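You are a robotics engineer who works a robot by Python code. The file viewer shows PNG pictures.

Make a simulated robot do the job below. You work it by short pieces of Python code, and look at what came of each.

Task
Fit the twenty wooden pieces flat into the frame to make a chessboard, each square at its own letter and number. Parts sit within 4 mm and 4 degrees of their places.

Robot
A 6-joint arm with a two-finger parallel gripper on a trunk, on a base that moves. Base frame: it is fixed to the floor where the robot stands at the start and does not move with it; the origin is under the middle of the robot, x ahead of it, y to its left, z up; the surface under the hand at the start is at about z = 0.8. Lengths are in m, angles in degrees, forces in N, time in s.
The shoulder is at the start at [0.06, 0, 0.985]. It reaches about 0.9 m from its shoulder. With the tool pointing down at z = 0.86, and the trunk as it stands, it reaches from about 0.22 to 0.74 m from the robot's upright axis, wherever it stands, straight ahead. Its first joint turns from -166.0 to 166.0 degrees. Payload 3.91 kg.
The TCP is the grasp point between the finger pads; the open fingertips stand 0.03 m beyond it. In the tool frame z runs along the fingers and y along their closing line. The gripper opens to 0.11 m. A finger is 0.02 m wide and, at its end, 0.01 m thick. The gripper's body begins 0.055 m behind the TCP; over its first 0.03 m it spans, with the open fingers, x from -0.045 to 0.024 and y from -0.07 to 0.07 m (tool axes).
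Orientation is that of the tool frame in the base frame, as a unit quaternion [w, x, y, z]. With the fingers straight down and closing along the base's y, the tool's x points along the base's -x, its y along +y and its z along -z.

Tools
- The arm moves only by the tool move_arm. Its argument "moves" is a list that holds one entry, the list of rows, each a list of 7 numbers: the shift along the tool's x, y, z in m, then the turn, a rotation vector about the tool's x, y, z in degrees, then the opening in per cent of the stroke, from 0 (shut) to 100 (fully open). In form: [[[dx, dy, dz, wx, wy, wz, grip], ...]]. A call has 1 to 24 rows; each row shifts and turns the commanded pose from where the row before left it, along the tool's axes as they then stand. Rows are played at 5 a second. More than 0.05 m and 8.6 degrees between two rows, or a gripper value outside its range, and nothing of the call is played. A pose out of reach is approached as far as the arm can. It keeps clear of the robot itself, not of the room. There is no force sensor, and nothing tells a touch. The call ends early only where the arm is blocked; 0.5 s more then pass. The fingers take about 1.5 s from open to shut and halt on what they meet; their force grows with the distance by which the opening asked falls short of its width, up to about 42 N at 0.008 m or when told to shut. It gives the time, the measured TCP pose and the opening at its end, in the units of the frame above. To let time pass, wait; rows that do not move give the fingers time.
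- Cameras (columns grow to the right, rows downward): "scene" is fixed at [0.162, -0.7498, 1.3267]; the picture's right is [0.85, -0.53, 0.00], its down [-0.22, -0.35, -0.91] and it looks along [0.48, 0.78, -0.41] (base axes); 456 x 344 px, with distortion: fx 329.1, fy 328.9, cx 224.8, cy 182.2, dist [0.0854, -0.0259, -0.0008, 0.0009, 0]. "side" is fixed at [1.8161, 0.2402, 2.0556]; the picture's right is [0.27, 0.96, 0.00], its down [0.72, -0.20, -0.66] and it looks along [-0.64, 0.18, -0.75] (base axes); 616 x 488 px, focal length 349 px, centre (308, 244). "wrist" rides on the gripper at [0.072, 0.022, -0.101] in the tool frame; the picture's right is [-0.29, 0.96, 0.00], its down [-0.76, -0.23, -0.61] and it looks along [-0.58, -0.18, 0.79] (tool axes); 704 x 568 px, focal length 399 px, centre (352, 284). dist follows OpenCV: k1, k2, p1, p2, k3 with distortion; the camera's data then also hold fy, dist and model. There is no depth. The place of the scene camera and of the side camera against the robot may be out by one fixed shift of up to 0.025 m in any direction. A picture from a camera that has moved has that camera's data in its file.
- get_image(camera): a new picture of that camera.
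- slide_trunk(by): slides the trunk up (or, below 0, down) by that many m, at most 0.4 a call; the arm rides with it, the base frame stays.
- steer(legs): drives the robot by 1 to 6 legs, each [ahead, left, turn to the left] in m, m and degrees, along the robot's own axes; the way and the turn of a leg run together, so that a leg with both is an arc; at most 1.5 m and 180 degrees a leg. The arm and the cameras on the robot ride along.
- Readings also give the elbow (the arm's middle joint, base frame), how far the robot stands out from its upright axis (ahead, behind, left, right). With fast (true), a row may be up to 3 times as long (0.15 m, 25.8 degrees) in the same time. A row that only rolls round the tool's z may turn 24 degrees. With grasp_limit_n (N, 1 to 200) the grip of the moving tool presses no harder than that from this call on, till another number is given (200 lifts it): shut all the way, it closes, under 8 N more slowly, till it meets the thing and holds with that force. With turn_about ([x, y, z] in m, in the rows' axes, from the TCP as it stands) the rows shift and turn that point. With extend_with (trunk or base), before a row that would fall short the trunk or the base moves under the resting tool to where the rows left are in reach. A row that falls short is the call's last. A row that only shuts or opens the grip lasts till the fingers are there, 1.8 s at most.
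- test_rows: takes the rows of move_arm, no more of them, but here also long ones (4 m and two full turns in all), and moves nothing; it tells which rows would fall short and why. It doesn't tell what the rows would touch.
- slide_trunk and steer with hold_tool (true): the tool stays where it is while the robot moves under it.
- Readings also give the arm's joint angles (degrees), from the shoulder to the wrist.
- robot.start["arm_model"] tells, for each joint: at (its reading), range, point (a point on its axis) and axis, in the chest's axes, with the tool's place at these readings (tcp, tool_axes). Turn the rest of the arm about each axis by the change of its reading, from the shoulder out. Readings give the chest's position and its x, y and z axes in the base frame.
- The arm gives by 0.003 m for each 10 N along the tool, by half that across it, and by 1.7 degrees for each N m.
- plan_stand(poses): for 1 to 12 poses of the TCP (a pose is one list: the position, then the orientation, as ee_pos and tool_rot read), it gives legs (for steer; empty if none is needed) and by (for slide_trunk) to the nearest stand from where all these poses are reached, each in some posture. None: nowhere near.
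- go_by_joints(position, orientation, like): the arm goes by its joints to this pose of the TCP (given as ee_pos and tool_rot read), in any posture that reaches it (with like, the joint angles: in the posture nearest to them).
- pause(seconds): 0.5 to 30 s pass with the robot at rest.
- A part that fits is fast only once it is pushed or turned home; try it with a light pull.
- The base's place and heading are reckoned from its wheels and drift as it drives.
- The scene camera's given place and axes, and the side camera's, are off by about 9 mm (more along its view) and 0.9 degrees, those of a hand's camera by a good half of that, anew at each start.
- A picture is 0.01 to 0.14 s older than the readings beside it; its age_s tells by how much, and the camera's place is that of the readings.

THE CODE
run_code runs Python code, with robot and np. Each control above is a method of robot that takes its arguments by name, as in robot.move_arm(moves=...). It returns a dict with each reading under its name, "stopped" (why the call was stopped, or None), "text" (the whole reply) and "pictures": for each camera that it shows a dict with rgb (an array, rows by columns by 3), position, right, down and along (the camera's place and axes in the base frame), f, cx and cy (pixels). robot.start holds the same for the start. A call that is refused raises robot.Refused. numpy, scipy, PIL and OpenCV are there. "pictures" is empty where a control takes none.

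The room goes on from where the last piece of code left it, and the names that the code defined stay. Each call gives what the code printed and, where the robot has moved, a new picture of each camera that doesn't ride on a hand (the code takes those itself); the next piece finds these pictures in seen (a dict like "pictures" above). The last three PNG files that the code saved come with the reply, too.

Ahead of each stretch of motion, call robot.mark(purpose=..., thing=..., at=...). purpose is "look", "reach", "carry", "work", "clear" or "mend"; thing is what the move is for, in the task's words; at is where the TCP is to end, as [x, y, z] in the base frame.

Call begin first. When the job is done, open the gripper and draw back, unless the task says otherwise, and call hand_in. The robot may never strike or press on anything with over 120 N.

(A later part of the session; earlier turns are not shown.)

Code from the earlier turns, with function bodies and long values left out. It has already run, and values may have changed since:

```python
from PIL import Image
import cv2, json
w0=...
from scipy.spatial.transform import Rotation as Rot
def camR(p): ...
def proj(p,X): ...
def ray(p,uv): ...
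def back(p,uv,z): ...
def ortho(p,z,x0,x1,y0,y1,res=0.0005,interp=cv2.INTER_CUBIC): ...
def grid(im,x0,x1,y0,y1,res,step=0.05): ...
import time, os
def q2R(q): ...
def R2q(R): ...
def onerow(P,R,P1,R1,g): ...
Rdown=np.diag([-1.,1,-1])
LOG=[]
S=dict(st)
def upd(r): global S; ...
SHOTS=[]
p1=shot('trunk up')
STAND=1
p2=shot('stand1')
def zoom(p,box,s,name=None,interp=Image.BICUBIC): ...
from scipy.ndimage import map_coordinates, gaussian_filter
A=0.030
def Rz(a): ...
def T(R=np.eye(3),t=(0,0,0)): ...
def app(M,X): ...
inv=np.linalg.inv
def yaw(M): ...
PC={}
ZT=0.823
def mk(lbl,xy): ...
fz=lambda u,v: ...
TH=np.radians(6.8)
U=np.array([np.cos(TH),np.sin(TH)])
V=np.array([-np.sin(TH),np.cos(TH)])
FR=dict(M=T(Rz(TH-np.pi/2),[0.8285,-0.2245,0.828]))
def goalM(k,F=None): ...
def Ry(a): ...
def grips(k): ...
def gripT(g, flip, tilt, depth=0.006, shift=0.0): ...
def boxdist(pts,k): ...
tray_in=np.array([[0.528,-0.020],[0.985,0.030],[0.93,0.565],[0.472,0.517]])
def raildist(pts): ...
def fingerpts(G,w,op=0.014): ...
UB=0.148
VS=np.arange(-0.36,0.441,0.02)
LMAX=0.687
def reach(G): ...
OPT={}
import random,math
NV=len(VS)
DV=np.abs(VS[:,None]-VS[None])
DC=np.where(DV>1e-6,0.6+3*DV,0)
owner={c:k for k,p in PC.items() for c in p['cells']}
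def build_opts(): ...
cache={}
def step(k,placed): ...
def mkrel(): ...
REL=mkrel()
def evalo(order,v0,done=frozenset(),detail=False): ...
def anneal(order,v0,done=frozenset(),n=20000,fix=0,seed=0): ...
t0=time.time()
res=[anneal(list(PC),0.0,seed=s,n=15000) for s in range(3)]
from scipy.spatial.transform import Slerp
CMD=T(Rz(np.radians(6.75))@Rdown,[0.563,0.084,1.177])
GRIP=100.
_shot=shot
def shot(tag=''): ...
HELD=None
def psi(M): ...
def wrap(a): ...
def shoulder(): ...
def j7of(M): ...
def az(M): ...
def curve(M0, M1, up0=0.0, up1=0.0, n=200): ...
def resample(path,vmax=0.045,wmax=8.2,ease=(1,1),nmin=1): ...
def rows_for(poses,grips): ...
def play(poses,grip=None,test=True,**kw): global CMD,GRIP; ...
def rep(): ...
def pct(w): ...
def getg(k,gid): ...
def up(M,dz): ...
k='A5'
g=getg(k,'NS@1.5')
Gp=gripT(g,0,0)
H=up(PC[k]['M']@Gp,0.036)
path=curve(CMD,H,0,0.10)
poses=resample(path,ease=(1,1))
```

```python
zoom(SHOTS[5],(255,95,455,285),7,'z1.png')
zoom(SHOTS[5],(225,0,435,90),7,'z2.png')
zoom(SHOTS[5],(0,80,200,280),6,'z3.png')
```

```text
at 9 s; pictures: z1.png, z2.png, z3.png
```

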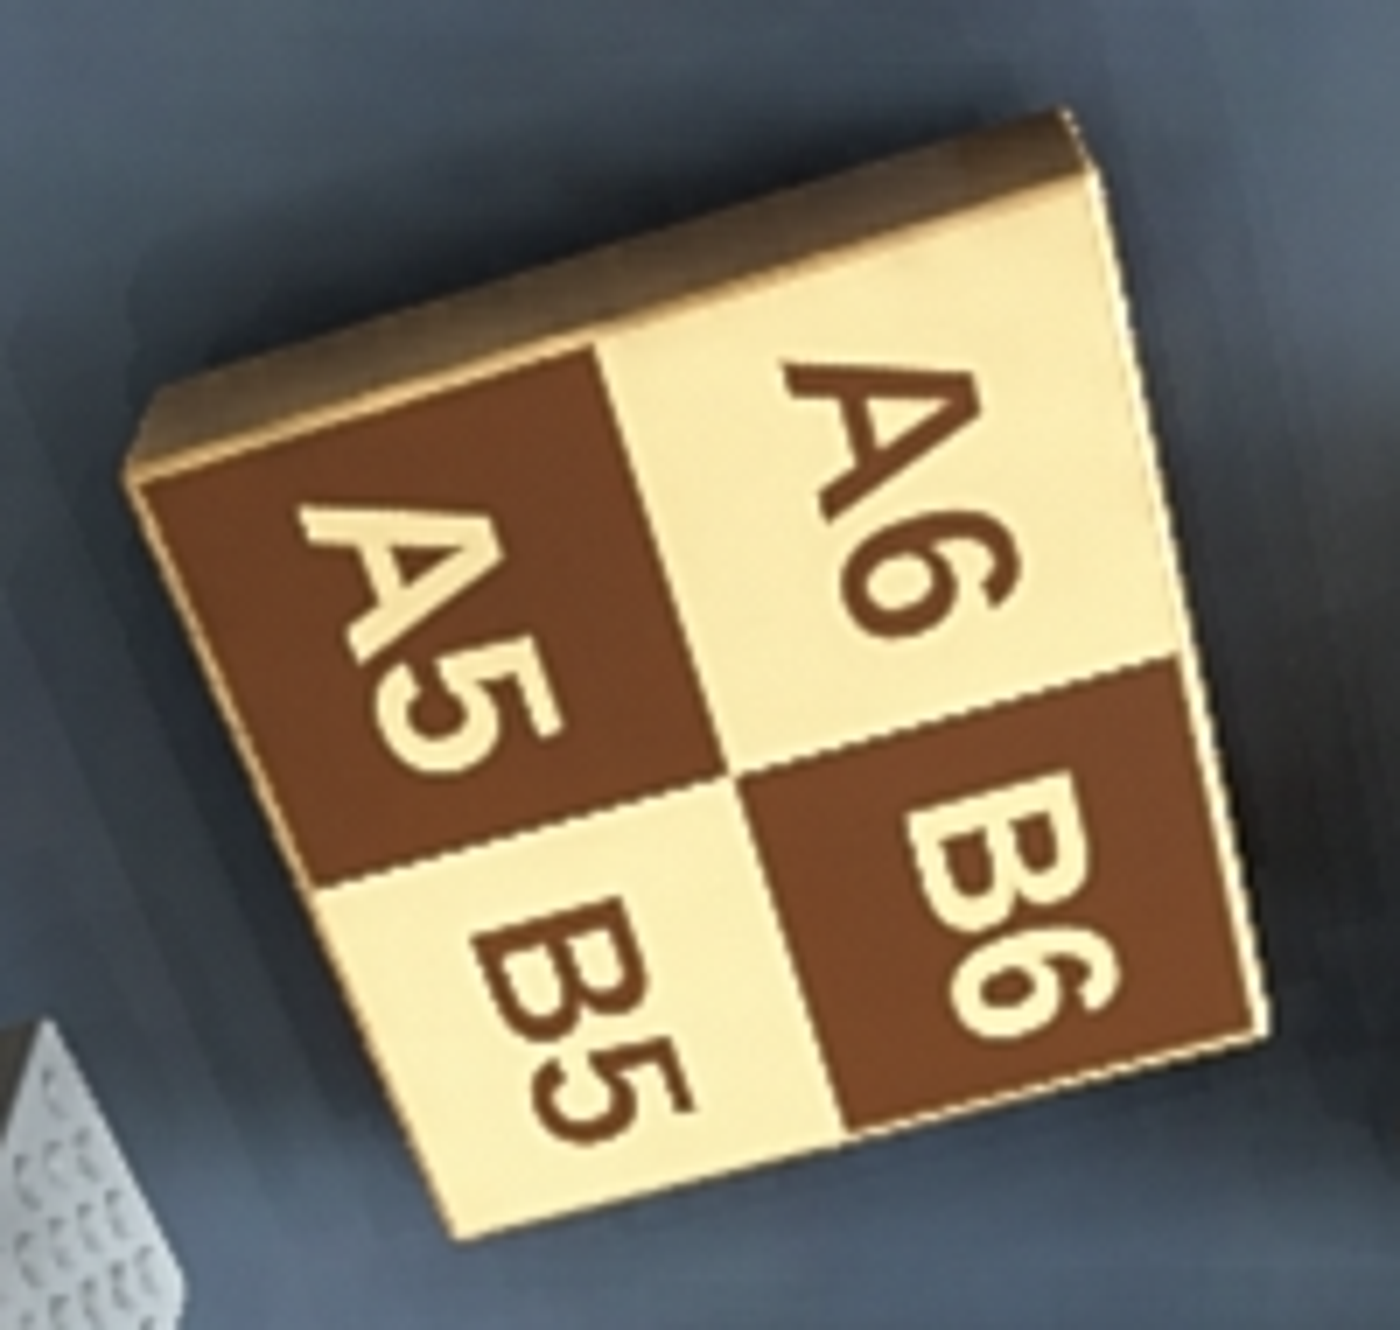

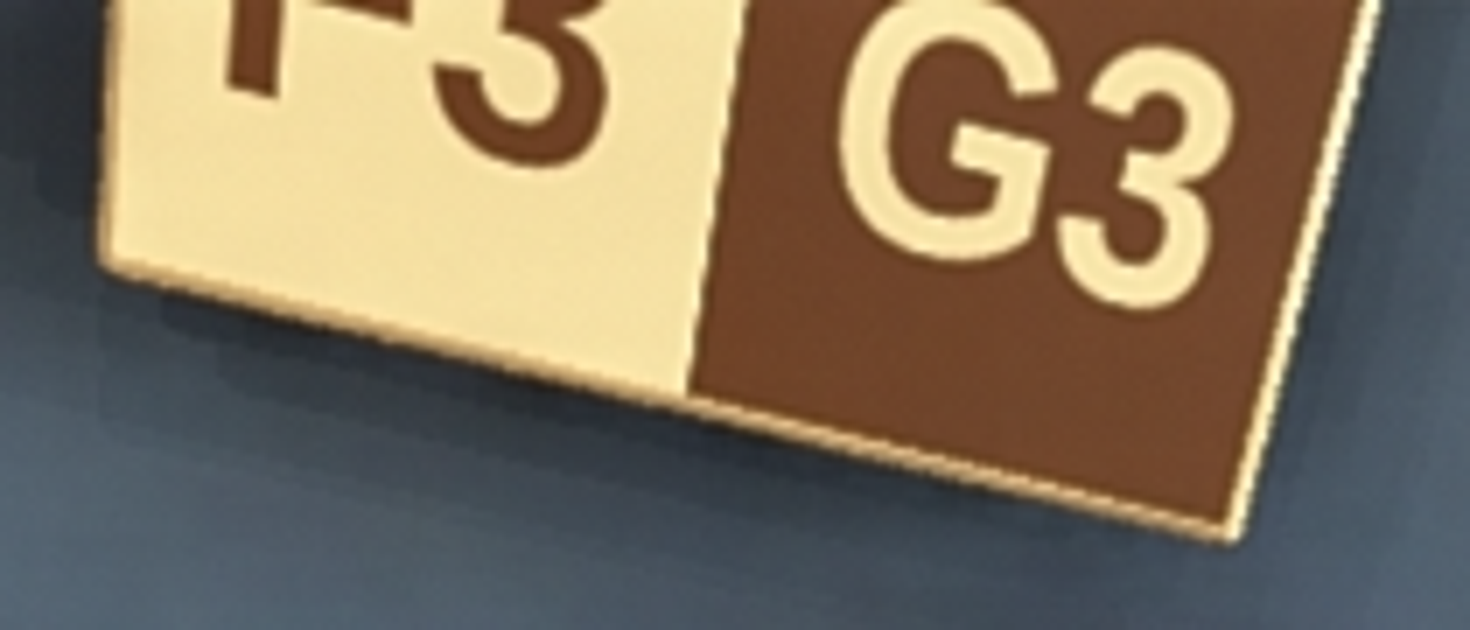

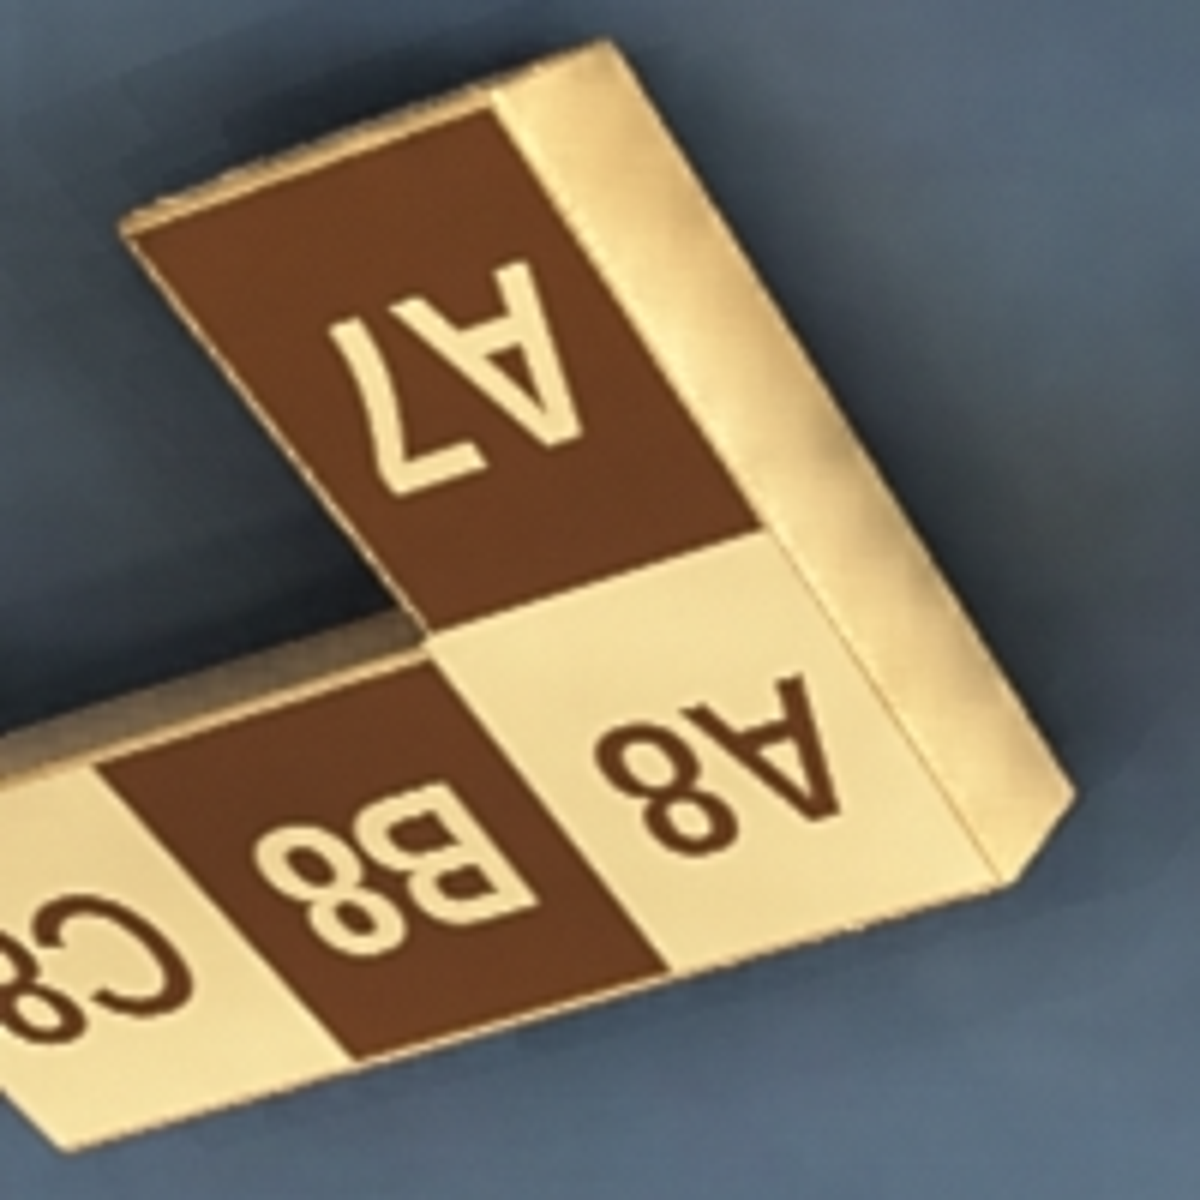

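```python
src=r'''
def D(v):
    return T(cv2.Rodrigues(np.array(v[3:6],float))[0],v[:3])
def unD(M): return np.r_[M[:3,3],cv2.Rodrigues(M[:3,:3].copy())[0].ravel()]
dg=np.pi/180
def setp(n,v,sig,mean=None):
    PAR[n]=np.array(v,float); PRI[n]=(np.array(v if mean is None else mean,float),np.ones(len(PAR[n]))*np.array(sig,float))
def standM(s,P):
    v=P['st%d'%s]; c=np.r_[STC[s],0.8]; return T(t=c)@D(v)@T(t=-c)
def toolM(p,P=None):
    P=P or PAR; return standM(p['stand'],P)@p['cmd']@D(P['d%d'%p['id']])
def heM(P=None): return HE0@D((P or PAR)['he'])
def camM(p,P=None): return toolM(p,P)@heM(P)
def frameM(P=None):
    v=(P or PAR)['fr']; return T(Rz(v[2]),[v[0],v[1],v[3]])
def objM(key,p,P=None):
    P=P or PAR
    if key=='fr': return frameM(P)
    v=P[key]
    if key[0]=='t': return T(Rz(v[2]),[v[0],v[1],P['zt'][0]])
    if key[0]=='h': return toolM(p,P)@HOLD0[key]@D(v)
    if key[0]=='b':
        k=key[1:3]; return frameM(P)@T(t=[*((PC[k]['cen']/A-4)*P['geo'][0]),0])@T(Rz(v[2]),[v[0],v[1],0])@D([0,0,v[3],v[4],v[5],0])
def deps(key,p):
    d=['he','geo']
    if key[0]!='h': d+=['st%d'%p['stand'],'d%d'%p['id']]
    if key=='fr': return d+['fr','fg']
    return d+[key]+{'t':['zt'],'h':[],'b':['fr']}[key[0]]
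# geo: pitch, tile inset, body inset, thickness, bias px, chamfer ; fg: half inner x, y, rim top z, rim width, outer height
def piece_edges(k,step):
    p=PC[k]; cs=set(p['cells']); rows=[]; cen=p['cen']/A
    n=max(3,int(round(0.025/step))); ts=np.linspace(-.41,.41,n)
    for c in cs:
        dark=(c[0]+c[1])%2==0
        for d in [(1,0),(-1,0),(0,1),(0,-1)]:
            inner=(c[0]+d[0],c[1]+d[1]) in cs; tg=(-d[1],d[0])
            kinds=([0] if dark else []) if inner else ([1,3] if dark else [2,3])
            for kd in kinds:
                for t in ts: rows.append([c[0]+.5+.5*d[0]+t*tg[0]-cen[0],c[1]+.5+.5*d[1]+t*tg[1]-cen[1],d[0],d[1],kd])
    E=np.array(rows)
    if 'text' in p and step<0.0028: E=np.r_[E,p['text']]
    return E
def frame_edges():
    rows=[]
    for d in [(1,0),(-1,0),(0,1),(0,-1)]:
        for t in np.arange(-.116,.1161,.003):
            for kd in (10,11,12,13): rows.append([t*-d[1],t*d[0],d[0],d[1],kd])
    return np.array(rows)
def edge_pts(key,E,P,cam_local):
    kd=E[:,4]; n=E[:,2:4]
    if key=='fr':
        hx,hy,zr,w,ho,ch=P['fg']; half=np.abs(n[:,0])*hx+np.abs(n[:,1])*hy
        off=half+np.where(kd>=12,w,0); z=np.select([kd==10,kd==11,kd==12,kd==13],[zr,-P['geo'][3],zr,zr-ho])
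        return np.c_[E[:,:2]+n*off[:,None],z]
    a,gt,gb,h,b,ch=P['geo']
    ins=np.select([kd==1,kd==2,kd==3],[gt,gb+ch*.3,gb+ch*.3],0); z=np.select([kd==2,kd==3],[-ch*.3,-h+ch*.3],0)
    return np.c_[E[:,:2]*a-n*ins[:,None],z]
def pj(X): return X[:,:2]/X[:,2:]*F0+C0
def piece_boxes(k,shr=0.0012):
    p=PC[k]; a=PAR['geo'][0]; c=(np.array(p['cells'])+.5-p['cen']/A)*a; h=PAR['geo'][3]
    return [(np.r_[x-a/2+shr,-h+shr*.5],np.r_[x+a/2-shr,-shr*.5]) for x in c]
def hits(o,X,boxes):
    d=X-o; d[np.abs(d)<1e-9]=1e-9; out=np.zeros(len(X),bool)
    for lo,hi in boxes:
        t1=(lo-o)/d; t2=(hi-o)/d; tn=np.minimum(t1,t2).max(1); tf=np.maximum(t1,t2).min(1)
        out|=(tn<tf)&(tn<0.9995)&(tf>0)
    return out
def finger_boxes(w):
    B=[]
    for s in(-1,1):
        for x,t,z0,z1 in[(.0112,.0115,0.,.0315),(.014,.017,-.07,.004),(.018,.024,-.07,-.03)]:
            ys=sorted([s*(w/2-.0008),s*(w/2+t)]); B.append((np.array([-x,ys[0],z0]),np.array([x,ys[1],z1])))
    return B
def frame_boxes(m=0.0012):
    hx,hy,zr,w,ho,ch=PAR['fg']; B=[]
    for s in(-1,1):
        a=sorted([s*(hx+m),s*(hx+w-m)]); B.append((np.array([a[0],-hy-w+m,zr-ho+m]),np.array([a[1],hy+w-m,zr-m/2])))
        a=sorted([s*(hy+m),s*(hy+w-m)]); B.append((np.array([-hx-w+m,a[0],zr-ho+m]),np.array([hx+w-m,a[1],zr-m/2])))
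    return B
def occluded(p,key,Xw,cw):
    Mi=inv(toolM(p)); occ=hits(app(Mi,cw),app(Mi,Xw),finger_boxes(p['grip']))
    ctr=Xw.mean(0)
    for j in p['keys']:
        Mo=objM(j,p); Mi=inv(Mo)
        if j=='fr': occ|=hits(app(Mi,cw),app(Mi,Xw),frame_boxes(0.0012 if key=='fr' else -0.0004))
        elif j[0]=='h' or key=='fr' or np.linalg.norm(Mo[:2,3]-ctr[:2])<0.16:
            if j==key: bx=piece_boxes(j[1:3],0.0022)
            elif j[0]=='b' and key[0]=='b': bx=[(lo,hi-[0,0,.0005]) for lo,hi in piece_boxes(j[1:3],0.0)]
            else: bx=piece_boxes(j[1:3],-0.0005)
            occ|=hits(app(Mi,cw),app(Mi,Xw),bx)
    return occ
def chans(p):
    if 'ch' not in p:
        im=p['rgb'].astype(np.float32)/255; lin=im**2.2; R,G,Bc=im[...,0],im[...,1],im[...,2]
        p['ch']=[gaussian_filter(x,.55) for x in (lin[...,1]*.7+lin[...,0]*.3,(R-Bc)/(R+Bc+.1),(R-G)/(R+G+.1),im.mean(2))]
    return p['ch']
def inview(uv,m=4):
    return (uv[:,0]>m)&(uv[:,0]<703-m)&(uv[:,1]>m)&(uv[:,1]<np.minimum(442.1-.2017*uv[:,0]-6-m,560))
def measure(p,key,rng):
    C=camM(p); Mo=objM(key,p); M=inv(C)@Mo; cl=inv(M)[:3,3]; dist=np.linalg.norm(cl)
    if M[2,3]<0.03 and key!='fr': return None
    E=frame_edges() if key=='fr' else piece_edges(key[1:3],max(0.0016,dist*0.009))
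    X=edge_pts(key,E,PAR,cl); Xc=app(M,X); ok=Xc[:,2]>0.04; Xc[~ok,2]=1; uv=pj(Xc); ok&=inview(uv)
    kd=E[:,4]; n=E[:,2:4]; vd=cl-X; face=(vd[:,:2]*n).sum(1)/vd[:,2]   # >0: the side with outward normal n is seen
    if key=='fr': ok&=np.select([kd==10,kd==11,kd==12,kd==13],[face>.03,face<-.05,face<-.03,face>.05])>0
    else:
        ok&=np.select([kd==2,kd==3],[face<-.03,face>.12],True)>0
        if key[0]=='b' or (key[0]=='h' and p.get('near')): ok&=(kd!=2)&(kd!=3)
        if key[0]=='h': ok&=(kd!=3)
    if ok.sum()<6: return None
    E,X,uv,face=E[ok],X[ok],uv[ok],face[ok]; kd=E[:,4]; n=E[:,2:4]; n3=np.c_[n,np.zeros(len(n))]; t3=np.c_[-n[:,1],n[:,0],np.zeros(len(n))]
    tg=pj(app(M,X+t3*1e-4))-uv; tg/=np.linalg.norm(tg,axis=1)[:,None]; nn=np.c_[tg[:,1],-tg[:,0]]
    sc=((pj(app(M,X+n3*1e-4))-uv)*nn).sum(1)*10; nn*=np.sign(sc)[:,None]; sc=np.abs(sc)   # px per mm
    Xw=app(Mo,X); occ=occluded(p,key,Xw,C[:3,3])
    if key=='fr':
        Xw2=app(Mo,X+n3*np.where(kd<12,-.002,.002)[:,None]); occ|=occluded(p,key,Xw2,C[:3,3])
    ok=~occ; ok&=~((kd==4)&(sc<1.3)); ok&=~((kd==1)&(sc*(1+face.clip(-.8,2))<0.8))
    if ok.sum()<6: return None
    E,uv,nn,tg,sc,face=E[ok],uv[ok],nn[ok],tg[ok],sc[ok],face[ok]; kd=E[:,4]
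    ds=.25; s=np.arange(-rng-1,rng+1+1e-6,ds); ch=chans(p); prof=np.zeros((len(E),len(s)))
    ci=np.select([kd==3,kd==10,kd==11,kd>=12],[1,2,2,3],0); sg=np.select([kd==2,kd==3],[-1,-1],1)
    if key[0]=='h': pass
    for c in np.unique(ci):
        m=ci==c
        for tt in(-.7,0,.7):
            q=uv[m][:,None]+nn[m][:,None]*s[None,:,None]+tg[m][:,None]*tt*(kd[m]!=4)[:,None,None]
            prof[m]+=cv2.remap(ch[c],q[...,0].astype(np.float32),q[...,1].astype(np.float32),cv2.INTER_CUBIC,borderMode=cv2.BORDER_REPLICATE)/3
    G=(prof[:,4:]-prof[:,:-4])*sg[:,None]; sm=s[2:-2]
    Gw=G*np.exp(-.5*(sm/(rng*1.0))**2); i=Gw[:,1:-1].argmax(1)+1; r=np.arange(len(E))
    for _ in range(3):
        i=np.clip(i+np.where(G[r,np.minimum(i+1,len(sm)-1)]>G[r,i],1,np.where(G[r,i-1]>G[r,i],-1,0)),1,len(sm)-2)
    a,b,c=G[r,i-1],G[r,i],G[r,i+1]; off=sm[i]+ds*np.clip(.5*(a-c)/np.minimum(a-2*b+c,-1e-9),-1,1)
    ok=(b>np.select([ci==0,ci==1,ci==2],[.05,.04,.025],.025))&(b>=a)&(b>=c)
    if ok.sum()<6: return None
    sig=np.select([kd==0,kd==1,kd==2,kd==3,kd==4],[.25,np.where(sc*(1+face.clip(-.8,2))>2,.3,.5),.5,.8,.35],.5)
    bs=np.select([kd==0,kd==1,kd==4,kd==2],[-1,-1,-1,1],0)
    return dict(p=p,key=key,E=E[ok],uv=(uv+nn*off[:,None])[ok],nn=nn[ok],sig=sig[ok],bs=bs[ok],deps=deps(key,p),n0=len(E))
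def resid(g,P):
    p=g['p']
    M=inv(heM(P))@HOLD0[g['key']]@D(P[g['key']]) if g['key'][0]=='h' else inv(camM(p,P))@objM(g['key'],p,P)
    return ((pj(app(M,edge_pts(g['key'],g['E'],P,None)))-g['uv'])*g['nn']).sum(1)+g['bs']*P['geo'][4]
def solve(groups,free,iters=3,cs=2.0,extra=()):
    idx={};n=0
    for f in free: idx[f]=n; n+=len(PAR[f])
    for it in range(iters):
        Hm=np.zeros((n,n)); gv=np.zeros(n)
        for f in free:
            m,sg=PRI[f]; i=idx[f]+np.arange(len(m)); Hm[i,i]+=1/sg**2; gv[i]+=(PAR[f]-m)/sg**2
        for g in list(groups)+list(extra):
            fn=g.get('fn') or (lambda P:resid(g,P)); r=fn(PAR); cols=[];J=[]
            for f in g['deps']:
                if f not in idx: continue
                for j in range(len(PAR[f])):
                    if PRI[f][1][j]<2e-7: continue
                    P=dict(PAR); v=PAR[f].copy(); v[j]+=1e-6; P[f]=v; J.append((fn(P)-r)/1e-6); cols.append(idx[f]+j)
            if not cols: continue
            J=np.array(J).T; w=1/g['sig']**2/(1+(r/g['sig']/cs)**2)*(1 if 'fn' in g else .25)
            Hm[np.ix_(cols,cols)]+=J.T@(J*w[:,None]); gv[cols]+=J.T@(w*r)
        sc=1/np.sqrt(np.diag(Hm)); Cv=inv(Hm*sc[:,None]*sc[None])*sc[:,None]*sc[None]; dx=-Cv@gv
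        for f in free: PAR[f]=PAR[f]+dx[idx[f]:idx[f]+len(PAR[f])]; SD[f]=np.sqrt(np.diag(Cv))[idx[f]:idx[f]+len(PAR[f])]
def meas_all(p,rng,keys=None):
    p['g']=[g for g in (measure(p,k,rng) for k in (keys or p['keys'])) if g]; return p['g']
def stats(gs):
    r=np.concatenate([resid(g,PAR) for g in gs]); kd=np.concatenate([g['E'][:,4] for g in gs])
    return ' '.join('%d:n%d %.2f/%.2f'%(k,(kd==k).sum(),np.median(r[kd==k]),1.48*np.median(np.abs(r[kd==k]))) for k in np.unique(kd))
def overlay(p,name,s=2,box=(0,0,704,440),pts=True,extra=()):
    im=np.array(zoom(p,box,s)); f=lambda uv:((uv-box[:2]+.5)*s-.5)
    for g in p.get('g',[]):
        r=resid(g,PAR); q=f(g['uv']+g['nn']*r[:,None])
        if pts:
            for (u,v),e in zip(q,r): cv2.circle(im,(int(u*16),int(v*16)),16,(0,255,0) if abs(e)<.7 else (255,0,0),-1,cv2.LINE_AA,4)
    for X,col in extra:
        q=f(pj(app(inv(camM(p)),X))); cv2.polylines(im,[(q*16).astype(np.int32)],False,col,1,cv2.LINE_AA,4)
    Image.fromarray(im).save(name)
def fm(v): v=np.array(v); return '%s mm %s deg'%((v[:3]*1e3).round(2),np.degrees(v[3:]).round(2))
'''
exec(src)
PAR={};PRI={};SD={};HOLD0={};F0=398.6;C0=np.array([351.5,283.5])
Rhe=Rot.from_matrix([p['cmd'][:3,:3].T@camR(p) for p in SHOTS]).mean().as_matrix(); the=np.mean([p['cmd'][:3,:3].T@(p['position']-p['cmd'][:3,3]) for p in SHOTS],0)
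HE0=T(Rhe,[0.072,0.022,-0.101]); print(the)
SIGD=[.0007]*3+[.15*dg]*3
setp('he',np.zeros(6),[.004]*3+[.5*dg]*3)
setp('geo',[.03,.0013,.0005,.018,.1,.0008],[.001,.001,.001,.003,.3,1e-7])
setp('fg',[.121,.121,-.010,.024,.017,0],[.003,.003,.005,.003,.004,1e-7])
setp('fr',[0.8285,-0.2245,TH-np.pi/2,0.828],[.02,.02,.1,.02]); setp('zt',[ZT],[.02])
STC={0:np.zeros(2),1:np.array([.128,.008])}
setp('st0',np.zeros(6),[.005,.005,1e-7,1e-7,1e-7,.5*dg]); setp('st1',np.zeros(6),1e-7)
for k,q in PC.items(): setp('t'+k,[*q['M'][:2,3],yaw(q['M'])],[.02,.02,.3]); q['key']='t'+k
for p in SHOTS:
    setp('d%d'%p['id'],np.zeros(6),SIGD); p['keys']=['fr']+['t'+k for k in PC]
# coarse start for each picture: match a drawn top view of the pieces
def draw_top(p,keys,P=None):
    im=np.zeros((568,704),np.float32); Ci=inv(camM(p,P))
    for key in keys:
        q=PC[key[1:3]]; M=Ci@objM(key,p,P)
        for c in q['cells']:
            x=(np.array(c)+.5)*A-q['cen']; X=app(M,np.c_[x+np.array([[-1,-1],[1,-1],[1,1],[-1,1]])*A/2,np.zeros(4)])
            if X[:,2].min()>.04: cv2.fillConvexPoly(im,(pj(X)*16).astype(np.int32),-1. if sum(c)%2==0 else 1.,cv2.LINE_8,4)
    return im
def cellmap(p):
    im=p['rgb'].astype(np.float32); R,G,B=im[...,0],im[...,1],im[...,2]
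    dark=(R>1.35*G)&(R>60)&(R<190)&(G<110); light=(G>165)&(G>.86*R)&(B<.85*R)&(B>.55*R)
    return light.astype(np.float32)-dark
def coarse(p,key,r=14):
    t=draw_top(p,[key]); ys,xs=np.nonzero(t); ok=inview(np.c_[xs,ys])
    if ok.sum()<150: return None
    ys,xs=ys[ok],xs[ok]; cm=np.pad(cellmap(p),r); y0,y1,x0,x1=ys.min(),ys.max()+1,xs.min(),xs.max()+1
    tt=np.zeros_like(t); tt[ys,xs]=t[ys,xs]
    sc=cv2.matchTemplate(cm[y0:y1+2*r,x0:x1+2*r],tt[y0:y1,x0:x1],cv2.TM_CCORR)/len(xs)
    i=np.unravel_index(sc.argmax(),sc.shape); return np.array([i[1]-r,i[0]-r]),float(sc.max()),np.array([xs.mean(),ys.mean()])
for p in SHOTS:
    print(p['id'],[(k[1:],c[0].tolist(),round(c[1],2)) for k in p['keys'][1:] for c in [coarse(p,k,20)] if c and c[1]>.4])
```

```text
[ 0.0731625   0.0218314  -0.10026441]
0 [('A1', [-1, 1], 0.58), ('G1', [-1, 1], 0.67), ('E7', [-1, 0], 0.62), ('C1', [-1, 1], 0.49), ('F3', [-2, 1], 0.51)]
1 [('A1', [0, 1], 0.64), ('G1', [0, 1], 0.68), ('E7', [0, 1], 0.62), ('C1', [-1, 2], 0.48), ('A3', [1, 1], 0.51), ('B4', [-1, 1], 0.51), ('F3', [-1, 2], 0.51), ('A7', [2, 2], 0.58), ('A5', [0, 2], 0.68), ('H2', [-6, 7], 0.65)]
2 [('A1', [2, 2], 0.68), ('G1', [2, 2], 0.67), ('B7', [3, 2], 0.61), ('E7', [2, 2], 0.63), ('C1', [2, 2], 0.51), ('A3', [3, 1], 0.53), ('B2', [1, 1], 0.6), ('C3', [1, 2], 0.42), ('B4', [1, 1], 0.48), ('H5', [2, 1], 0.62), ('F3', [1, 2], 0.51), ('D7', [1, 1], 0.62), ('A7', [2, 3], 0.59), ('A5', [2, 2], 0.61), ('F6', [2, -7], 0.56)]
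3 [('A1', [6, 0], 0.73), ('G1', [5, 0], 0.66), ('B7', [6, 2], 0.63), ('E7', [5, 1], 0.65), ('C1', [6, 2], 0.56), ('A3', [6, 2], 0.57), ('B4', [3, 0], 0.46), ('H5', [6, 1], 0.63), ('F3', [4, 1], 0.52), ('D7', [4, 1], 0.57), ('A7', [5, 2], 0.58), ('F1', [-2, -2], 0.65), ('G5', [-4, 0], 0.49), ('G8', [-6, 0], 0.43), ('D5', [-7, 1], 0.47), ('H2', [-5, 3], 0.58)]
4 [('B7', [8, 3], 0.72), ('B4', [3, 4], 0.67), ('H5', [7, 9], 0.64), ('F3', [8, 6], 0.54), ('D7', [6, 6], 0.69), ('A7', [7, 7], 0.57), ('A5', [6, 6], 0.61), ('F1', [0, -2], 0.65), ('G8', [-1, -2], 0.54), ('D5', [-3, -4], 0.58), ('H2', [-3, -1], 0.58)]
5 [('F3', [14, 10], 0.68), ('A7', [13, 15], 0.61), ('A5', [9, 10], 0.62), ('G8', [1, -5], 0.58), ('D5', [4, -5], 0.64)]
at 9 s; pictures: none, as the robot has not moved
```

```python
def coarse_groups(p,r=20,keys=None,thr=.5):
    out=[]
    for key in (keys or p['keys']):
        if key=='fr': continue
        c=coarse(p,key,r)
        if not c or c[1]<thr: continue
        M=inv(objM(key,p))@camM(p); d=M[:3,:3]@np.r_[(c[2]-C0)/F0,1]; X=M[:3,3]-d*M[2,3]/d[2]
        out.append(dict(deps=deps(key,p),sig=np.ones(2)*1.0,fn=lambda P,key=key,X=X,uv=c[2]+c[0]:pj(app(inv(camM(p,P))@objM(key,p,P),X[None]))[0]-uv))
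    return out
ex=sum([coarse_groups(p,thr=.47) for p in SHOTS],[])
tk=['t'+k for k in PC]; ds_=['d%d'%p['id'] for p in SHOTS]
solve([],['he','zt','st0']+tk+ds_,6,extra=ex)
print(fm(PAR['he']),PAR['zt'],np.median([np.abs(g['fn'](PAR)).max() for g in ex]))
t0=time.time()
for rng in (3,2,1.5,1.5):
    gs=sum([meas_all(p,rng,tk) for p in SHOTS],[])
    solve(gs,['he','zt','st0']+tk+ds_+(['geo'] if rng<3 else []),2)
    print(rng,time.time()-t0,stats(gs))
print('he',fm(PAR['he']),fm(SD['he'])); print('zt',PAR['zt'],SD['zt'],'geo',PAR['geo']*1e3,SD['geo']*1e3,'st0',fm(PAR['st0']))
for p in SHOTS: print(p['id'],fm(PAR['d%d'%p['id']]),stats(p['g']))
overlay(SHOTS[5],'z1.png');overlay(SHOTS[2],'z2.png')
```

```text
[-5.48 -1.47 -1.12] mm [-0.01  0.35  0.14] deg [0.82224216] 0.4055932575868155
3 1.9669697284698486 0:n816 -0.08/0.20 1:n888 0.01/0.19 2:n723 0.06/0.18 3:n1090 -0.15/0.70
2 4.010195970535278 0:n845 -0.01/0.14 1:n952 0.10/0.23 2:n766 0.05/0.14 3:n1162 -0.30/0.72
1.5 6.080857276916504 0:n841 -0.01/0.14 1:n946 0.09/0.23 2:n778 0.06/0.15 3:n1154 -0.30/0.74
1.5 7.37964391708374 0:n842 -0.01/0.14 1:n947 0.09/0.23 2:n777 0.06/0.15 3:n1148 -0.29/0.73
he [-6.28 -2.65 -2.09] mm [-0.17  0.43  0.12] deg [0.78 2.51 3.16] mm [0.08 0.22 0.28] deg
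zt [0.82065694] [0.00403865] geo [30.11761091  1.34374694  0.36467193 17.31383451  5.0534197   0.8       ] [1.00755237e-01 4.13117630e-02 4.57866798e-02 1.48788361e-01
 1.96590141e+01 1.00000000e-04] st0 [1.11 0.61 0.  ] mm [0.   0.   0.11] deg
0 [-0.04  0.17  0.02] mm [ 0.  0. -0.] deg 0:n52 -0.02/0.14 1:n50 0.14/0.21 2:n64 0.07/0.12 3:n86 -0.34/0.53
1 [ 0.02 -0.16  0.75] mm [ 0.04  0.08 -0.  ] deg 0:n92 0.01/0.09 1:n94 0.23/0.33 2:n80 0.04/0.10 3:n152 -0.47/0.75
2 [ 0.33  0.18 -0.49] mm [ 0.02 -0.07 -0.08] deg 0:n162 -0.01/0.12 1:n147 0.20/0.29 2:n159 0.04/0.13 3:n201 -0.53/0.86
3 [-0.29 -0.32 -0.03] mm [ 0.15 -0.19 -0.02] deg 0:n207 -0.00/0.12 1:n237 0.11/0.19 2:n219 0.05/0.14 3:n331 -0.34/0.69
4 [ 0.37  0.17 -0.49] mm [-0.09  0.07  0.16] deg 0:n165 0.01/0.17 1:n220 0.02/0.17 2:n156 0.09/0.18 3:n234 -0.18/0.59
5 [-0.23 -0.19  0.23] mm [-0.16  0.07 -0.08] deg 0:n164 -0.02/0.20 1:n199 -0.12/0.26 2:n99 0.10/0.34 3:n144 0.52/0.77
at 9 s; pictures: z1.png, z2.png
```

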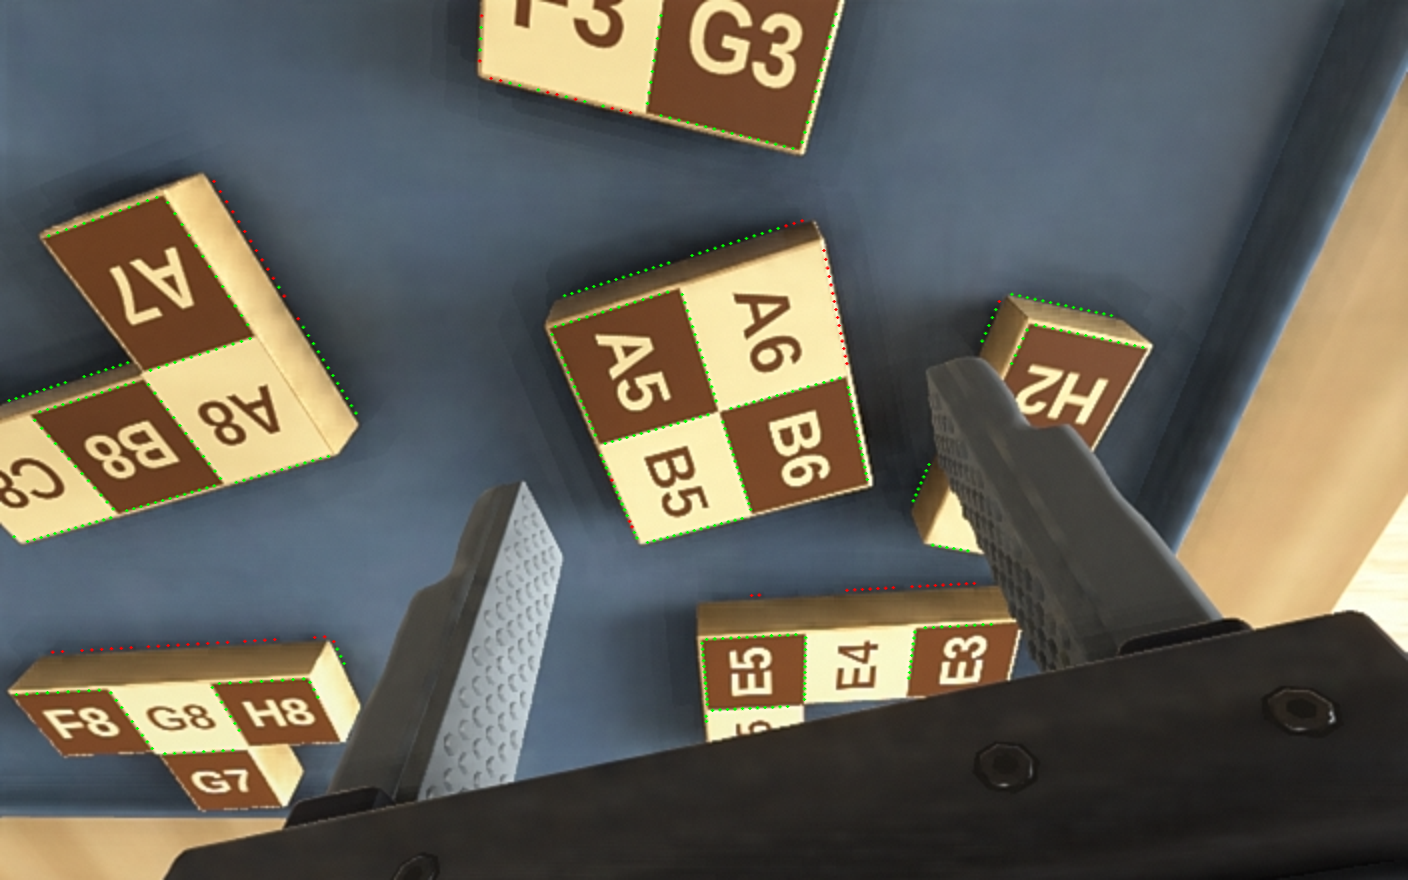

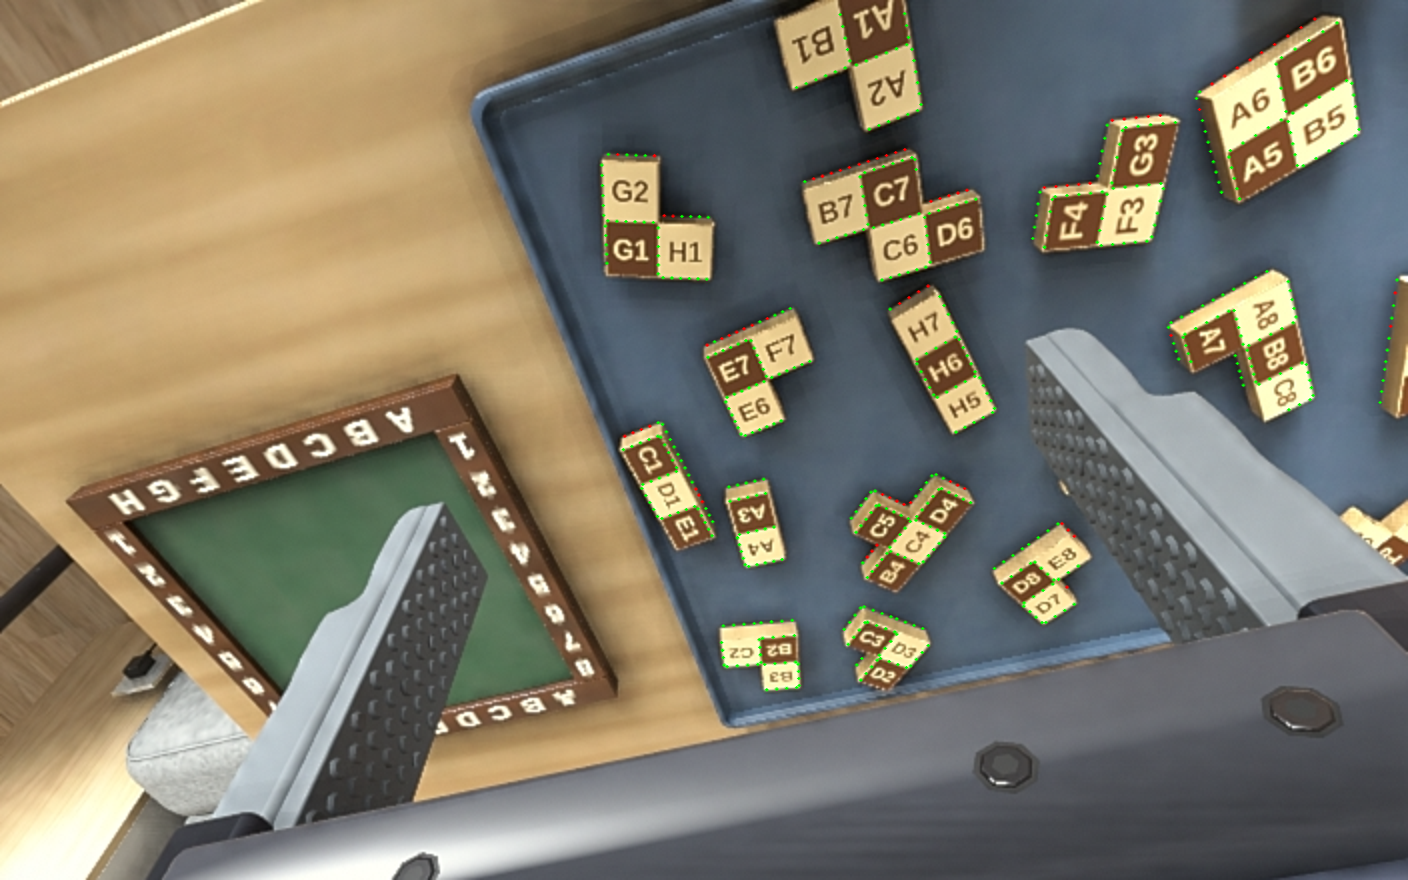

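```python
def tick(p,box,s):
    im=np.array(zoom(p,box,s))
    for u in range(box[0]-box[0]%10+10,box[2],10):
        x=int((u-box[0]+.5)*s); cv2.line(im,(x,0),(x,8),(255,255,0),1); cv2.putText(im,str(u),(x-12,20),0,.4,(255,255,0),1)
    for v in range(box[1]-box[1]%10+10,box[3],10):
        y=int((v-box[1]+.5)*s); cv2.line(im,(0,y),(8,y),(255,255,0),1); cv2.putText(im,str(v),(10,y+4),0,.4,(255,255,0),1)
    return im
a=np.hstack([tick(SHOTS[3],(185,235,255,305),10),tick(SHOTS[0],(500,155,570,225),10)])
b=np.hstack([tick(SHOTS[5],(225,225,295,295),10),tick(SHOTS[5],(450,170,520,240),10)])
Image.fromarray(np.vstack([a,b])).save('z1.png')
for w in (.1098,.076):
    print(w,pj(app(inv(heM()),[[.01,-w/2,.03],[-.01,-w/2,.03],[.01,w/2,.03],[-.01,w/2,.03]])).round(1).tolist())
```

```text
0.1098 [[222.1, 251.6], [244.9, 289.9], [511.0, 172.7], [513.9, 222.1]]
0.076 [[261.9, 240.7], [282.3, 280.5], [461.5, 186.2], [468.2, 233.6]]
at 9 s; pictures: z1.png
```

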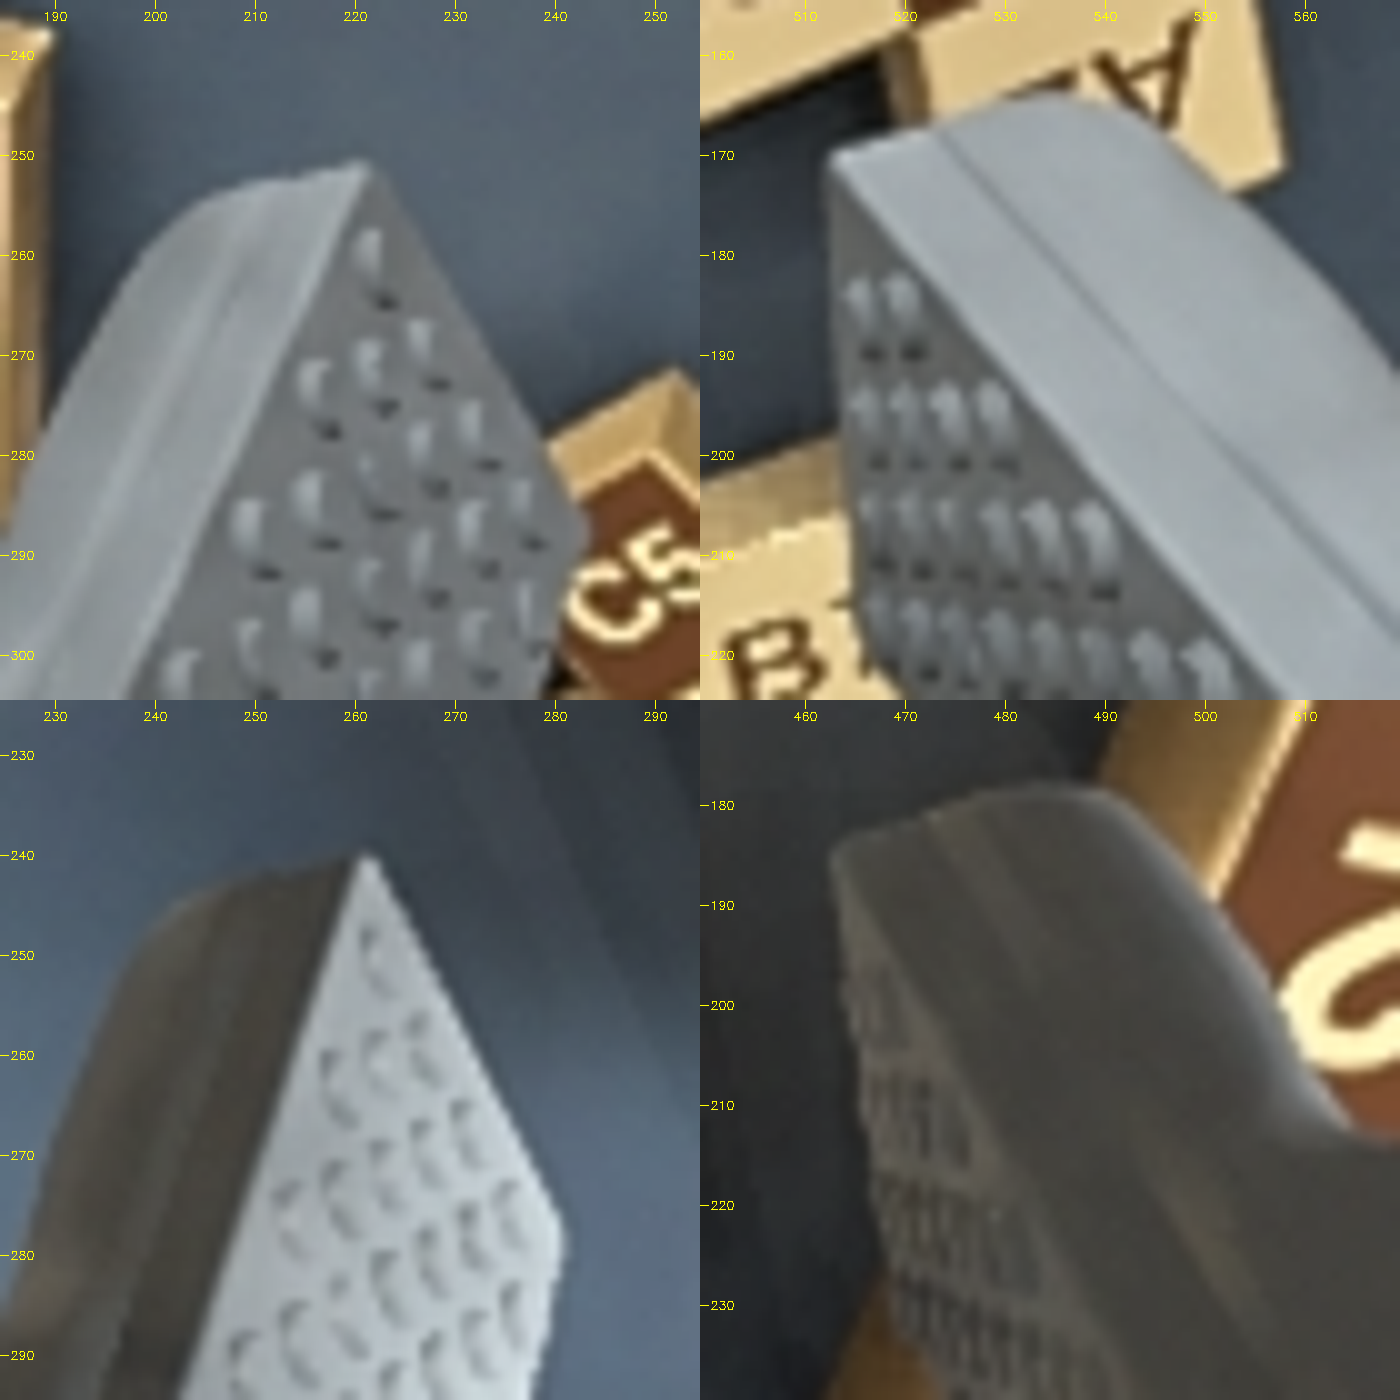

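```python
setp('fi',[.01,0.0],[.0004,.0005])
FOB=[(.1098,1,-1,221.3,250.2,.4),(.1098,-1,-1,243.8,287.3,.7),(.1098,1,1,512.1,169.8,.4),(.1098,-1,1,515.0,218,2.5),(.076,1,-1,261.0,239.2,.4),(.076,-1,-1,281.3,277.8,.7),(.076,1,1,462.2,184.0,.4)]
FO=np.array(FOB)
def ffn(P):
    X=np.c_[FO[:,1]*P['fi'][0],FO[:,2]*(FO[:,0]/2+P['fi'][1]),np.full(len(FO),.03)]
    return (pj(app(inv(heM(P)),X))-FO[:,3:5]).ravel()
FING=dict(fn=ffn,deps=['he','fi'],sig=np.repeat(FO[:,5],2))
# separate pixel biases for each kind of edge
setp('bi',np.zeros(14),[.3,.5,.5,1.5,.3]+[1e-7]*5+[.4]*4)
_deps=deps
def deps(key,p): return _deps(key,p)+['bi']
def resid(g,P):
    p=g['p']
    M=inv(heM(P))@HOLD0[g['key']]@D(P[g['key']]) if g['key'][0]=='h' else inv(camM(p,P))@objM(g['key'],p,P)
    return ((pj(app(M,edge_pts(g['key'],g['E'],P,None)))-g['uv'])*g['nn']).sum(1)+P['bi'][g['E'][:,4].astype(int)]
setp('geo',[.03,.0013,.0005,.017,0,.0008],[1e-7,.001,.001,.003,1e-7,1e-7])
for rng in (1.5,1.5):
    gs=sum([meas_all(p,rng,tk) for p in SHOTS],[])
    solve(gs,['he','zt','st0','geo','bi','fi']+tk+ds_,3,extra=[FING])
print(stats(gs)); print(ffn(PAR).round(1),PAR['fi'])
print('he',fm(PAR['he']),fm(SD['he'])); print('zt',PAR['zt'],SD['zt'],'geo',PAR['geo']*1e3,SD['geo']*1e3,'bias',PAR['bi'].round(2))
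for p in SHOTS: print(p['id'],fm(PAR['d%d'%p['id']]))
# frame: start from hand-picked corners
FC=[((1033,88),-1,-1,12),((1044,60),-1,-1,13),((66,377),1,-1,12),((102,343),1,-1,13),((1443,866),-1,1,12),((1446,825),-1,1,13),((986,204),-1,-1,10),((205,432),1,-1,10),((232,427),1,-1,11),((1330,820),-1,1,11),((1336,833),-1,1,10)]
def fcf(P):
    hx,hy,zr,w,ho,_=P['fg']; X=[[sx*(hx+w*(k>11)),sy*(hy+w*(k>11)),{10:zr,11:-P['geo'][3],12:zr,13:zr-ho}[k]] for _,sx,sy,k in FC]
    return (pj(app(inv(camM(p2,P))@frameM(P),X))-np.array([fz(*c[0]) for c in FC])).ravel()
PRI['fr'][0][3]=PAR['zt'][0]+.003; PRI['fr'][1][3]=.003
solve([],['fr','fg'],5,extra=[dict(fn=fcf,deps=['fr','fg'],sig=np.ones(22)*.6)]); print(fcf(PAR).round(1),PAR['fr'],PAR['fg']*1e3)
for rng in (2,1.5):
    gf=[g for p in SHOTS for g in [measure(p,'fr',rng)] if g]
    solve(gf,['fr','fg'],3); print(stats(gf),PAR['fr'],np.degrees(PAR['fr'][2])+90,SD['fr'],PAR['fg']*1e3,SD['fg']*1e3)
meas_all(p2,1.5); overlay(p2,'z1.png',4,(20,175,330,375))
```

```text
0:n845 -0.00/0.13 1:n952 0.01/0.16 2:n778 0.00/0.13 3:n972 -0.07/0.46
[ 0.  -0.1 -0.2  0.3 -0.2  0.3 -0.3  0.5  0.1 -0.  -0.2  0.3  0.2 -0.3] [0.00972558 0.00035922]
he [-6.13 -1.43 -1.98] mm [-0.05  0.4   0.18] deg [0.25 0.24 0.77] mm [0.07 0.09 0.07] deg
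zt [0.82169626] [0.00086096] geo [30.          1.166045    0.4183982  14.61872424  0.          0.8       ] [1.00000000e-04 5.91152421e-02 7.38092426e-02 2.51744712e-01
 1.00000000e-04 1.00000000e-04] bias [-0.01 -0.25 -0.05  1.37  0.    0.    0.    0.    0.    0.    0.    0.
  0.    0.  ]
0 [ 0.06  0.1  -0.12] mm [-0.01 -0.   -0.02] deg
1 [-0.08 -0.09  0.77] mm [0.05 0.08 0.01] deg
2 [ 0.18  0.6  -0.31] mm [ 0.03 -0.01 -0.11] deg
3 [-0.32  0.04 -0.01] mm [ 0.16 -0.15 -0.03] deg
4 [ 0.56  0.21 -0.51] mm [-0.13  0.09  0.17] deg
5 [ 0.36 -0.12  0.18] mm [-0.2  -0.01 -0.07] deg
[-0.7  0.1  0.5 -0.2 -0.6  0.2  0.2  0.2 -0.4 -0.1 -0.2  0.4 -0.1  0.6
  1.4 -0.2 -2.5 -0.7  1.8  0.1  0.3 -0.8] [ 0.83036227 -0.22514067 -1.45316023  0.8244071 ] [120.46474155 119.65389363 -10.93102235  26.42268805  17.81985689
   0.        ]
10:n329 0.02/0.33 11:n88 -0.01/0.46 12:n90 0.19/0.39 13:n373 0.03/0.21 [ 0.82626193 -0.22133991 -1.45121527  0.82960657] 6.851489654393291 [0.00038162 0.0003352  0.00093658 0.0005156 ] [119.09587192 118.46111408 -10.6818644   26.42201445  16.88910494
   0.        ] [1.94032901e-01 2.31490178e-01 4.77324554e-01 3.71245264e-01
 6.63744208e-01 1.00000000e-04]
10:n324 0.03/0.35 11:n89 -0.11/0.59 12:n95 0.22/0.43 13:n373 0.02/0.21 [ 0.82643676 -0.22134216 -1.45128749  0.82948015] 6.847351905247507 [0.00038284 0.00033947 0.0009425  0.00051893] [119.13596929 118.66480263 -10.49557574  26.40328518  16.94441621
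   0.        ] [1.94811846e-01 2.23169493e-01 4.76769148e-01 3.74224729e-01
 6.70499020e-01 1.00000000e-04]
at 9 s; pictures: z1.png
```

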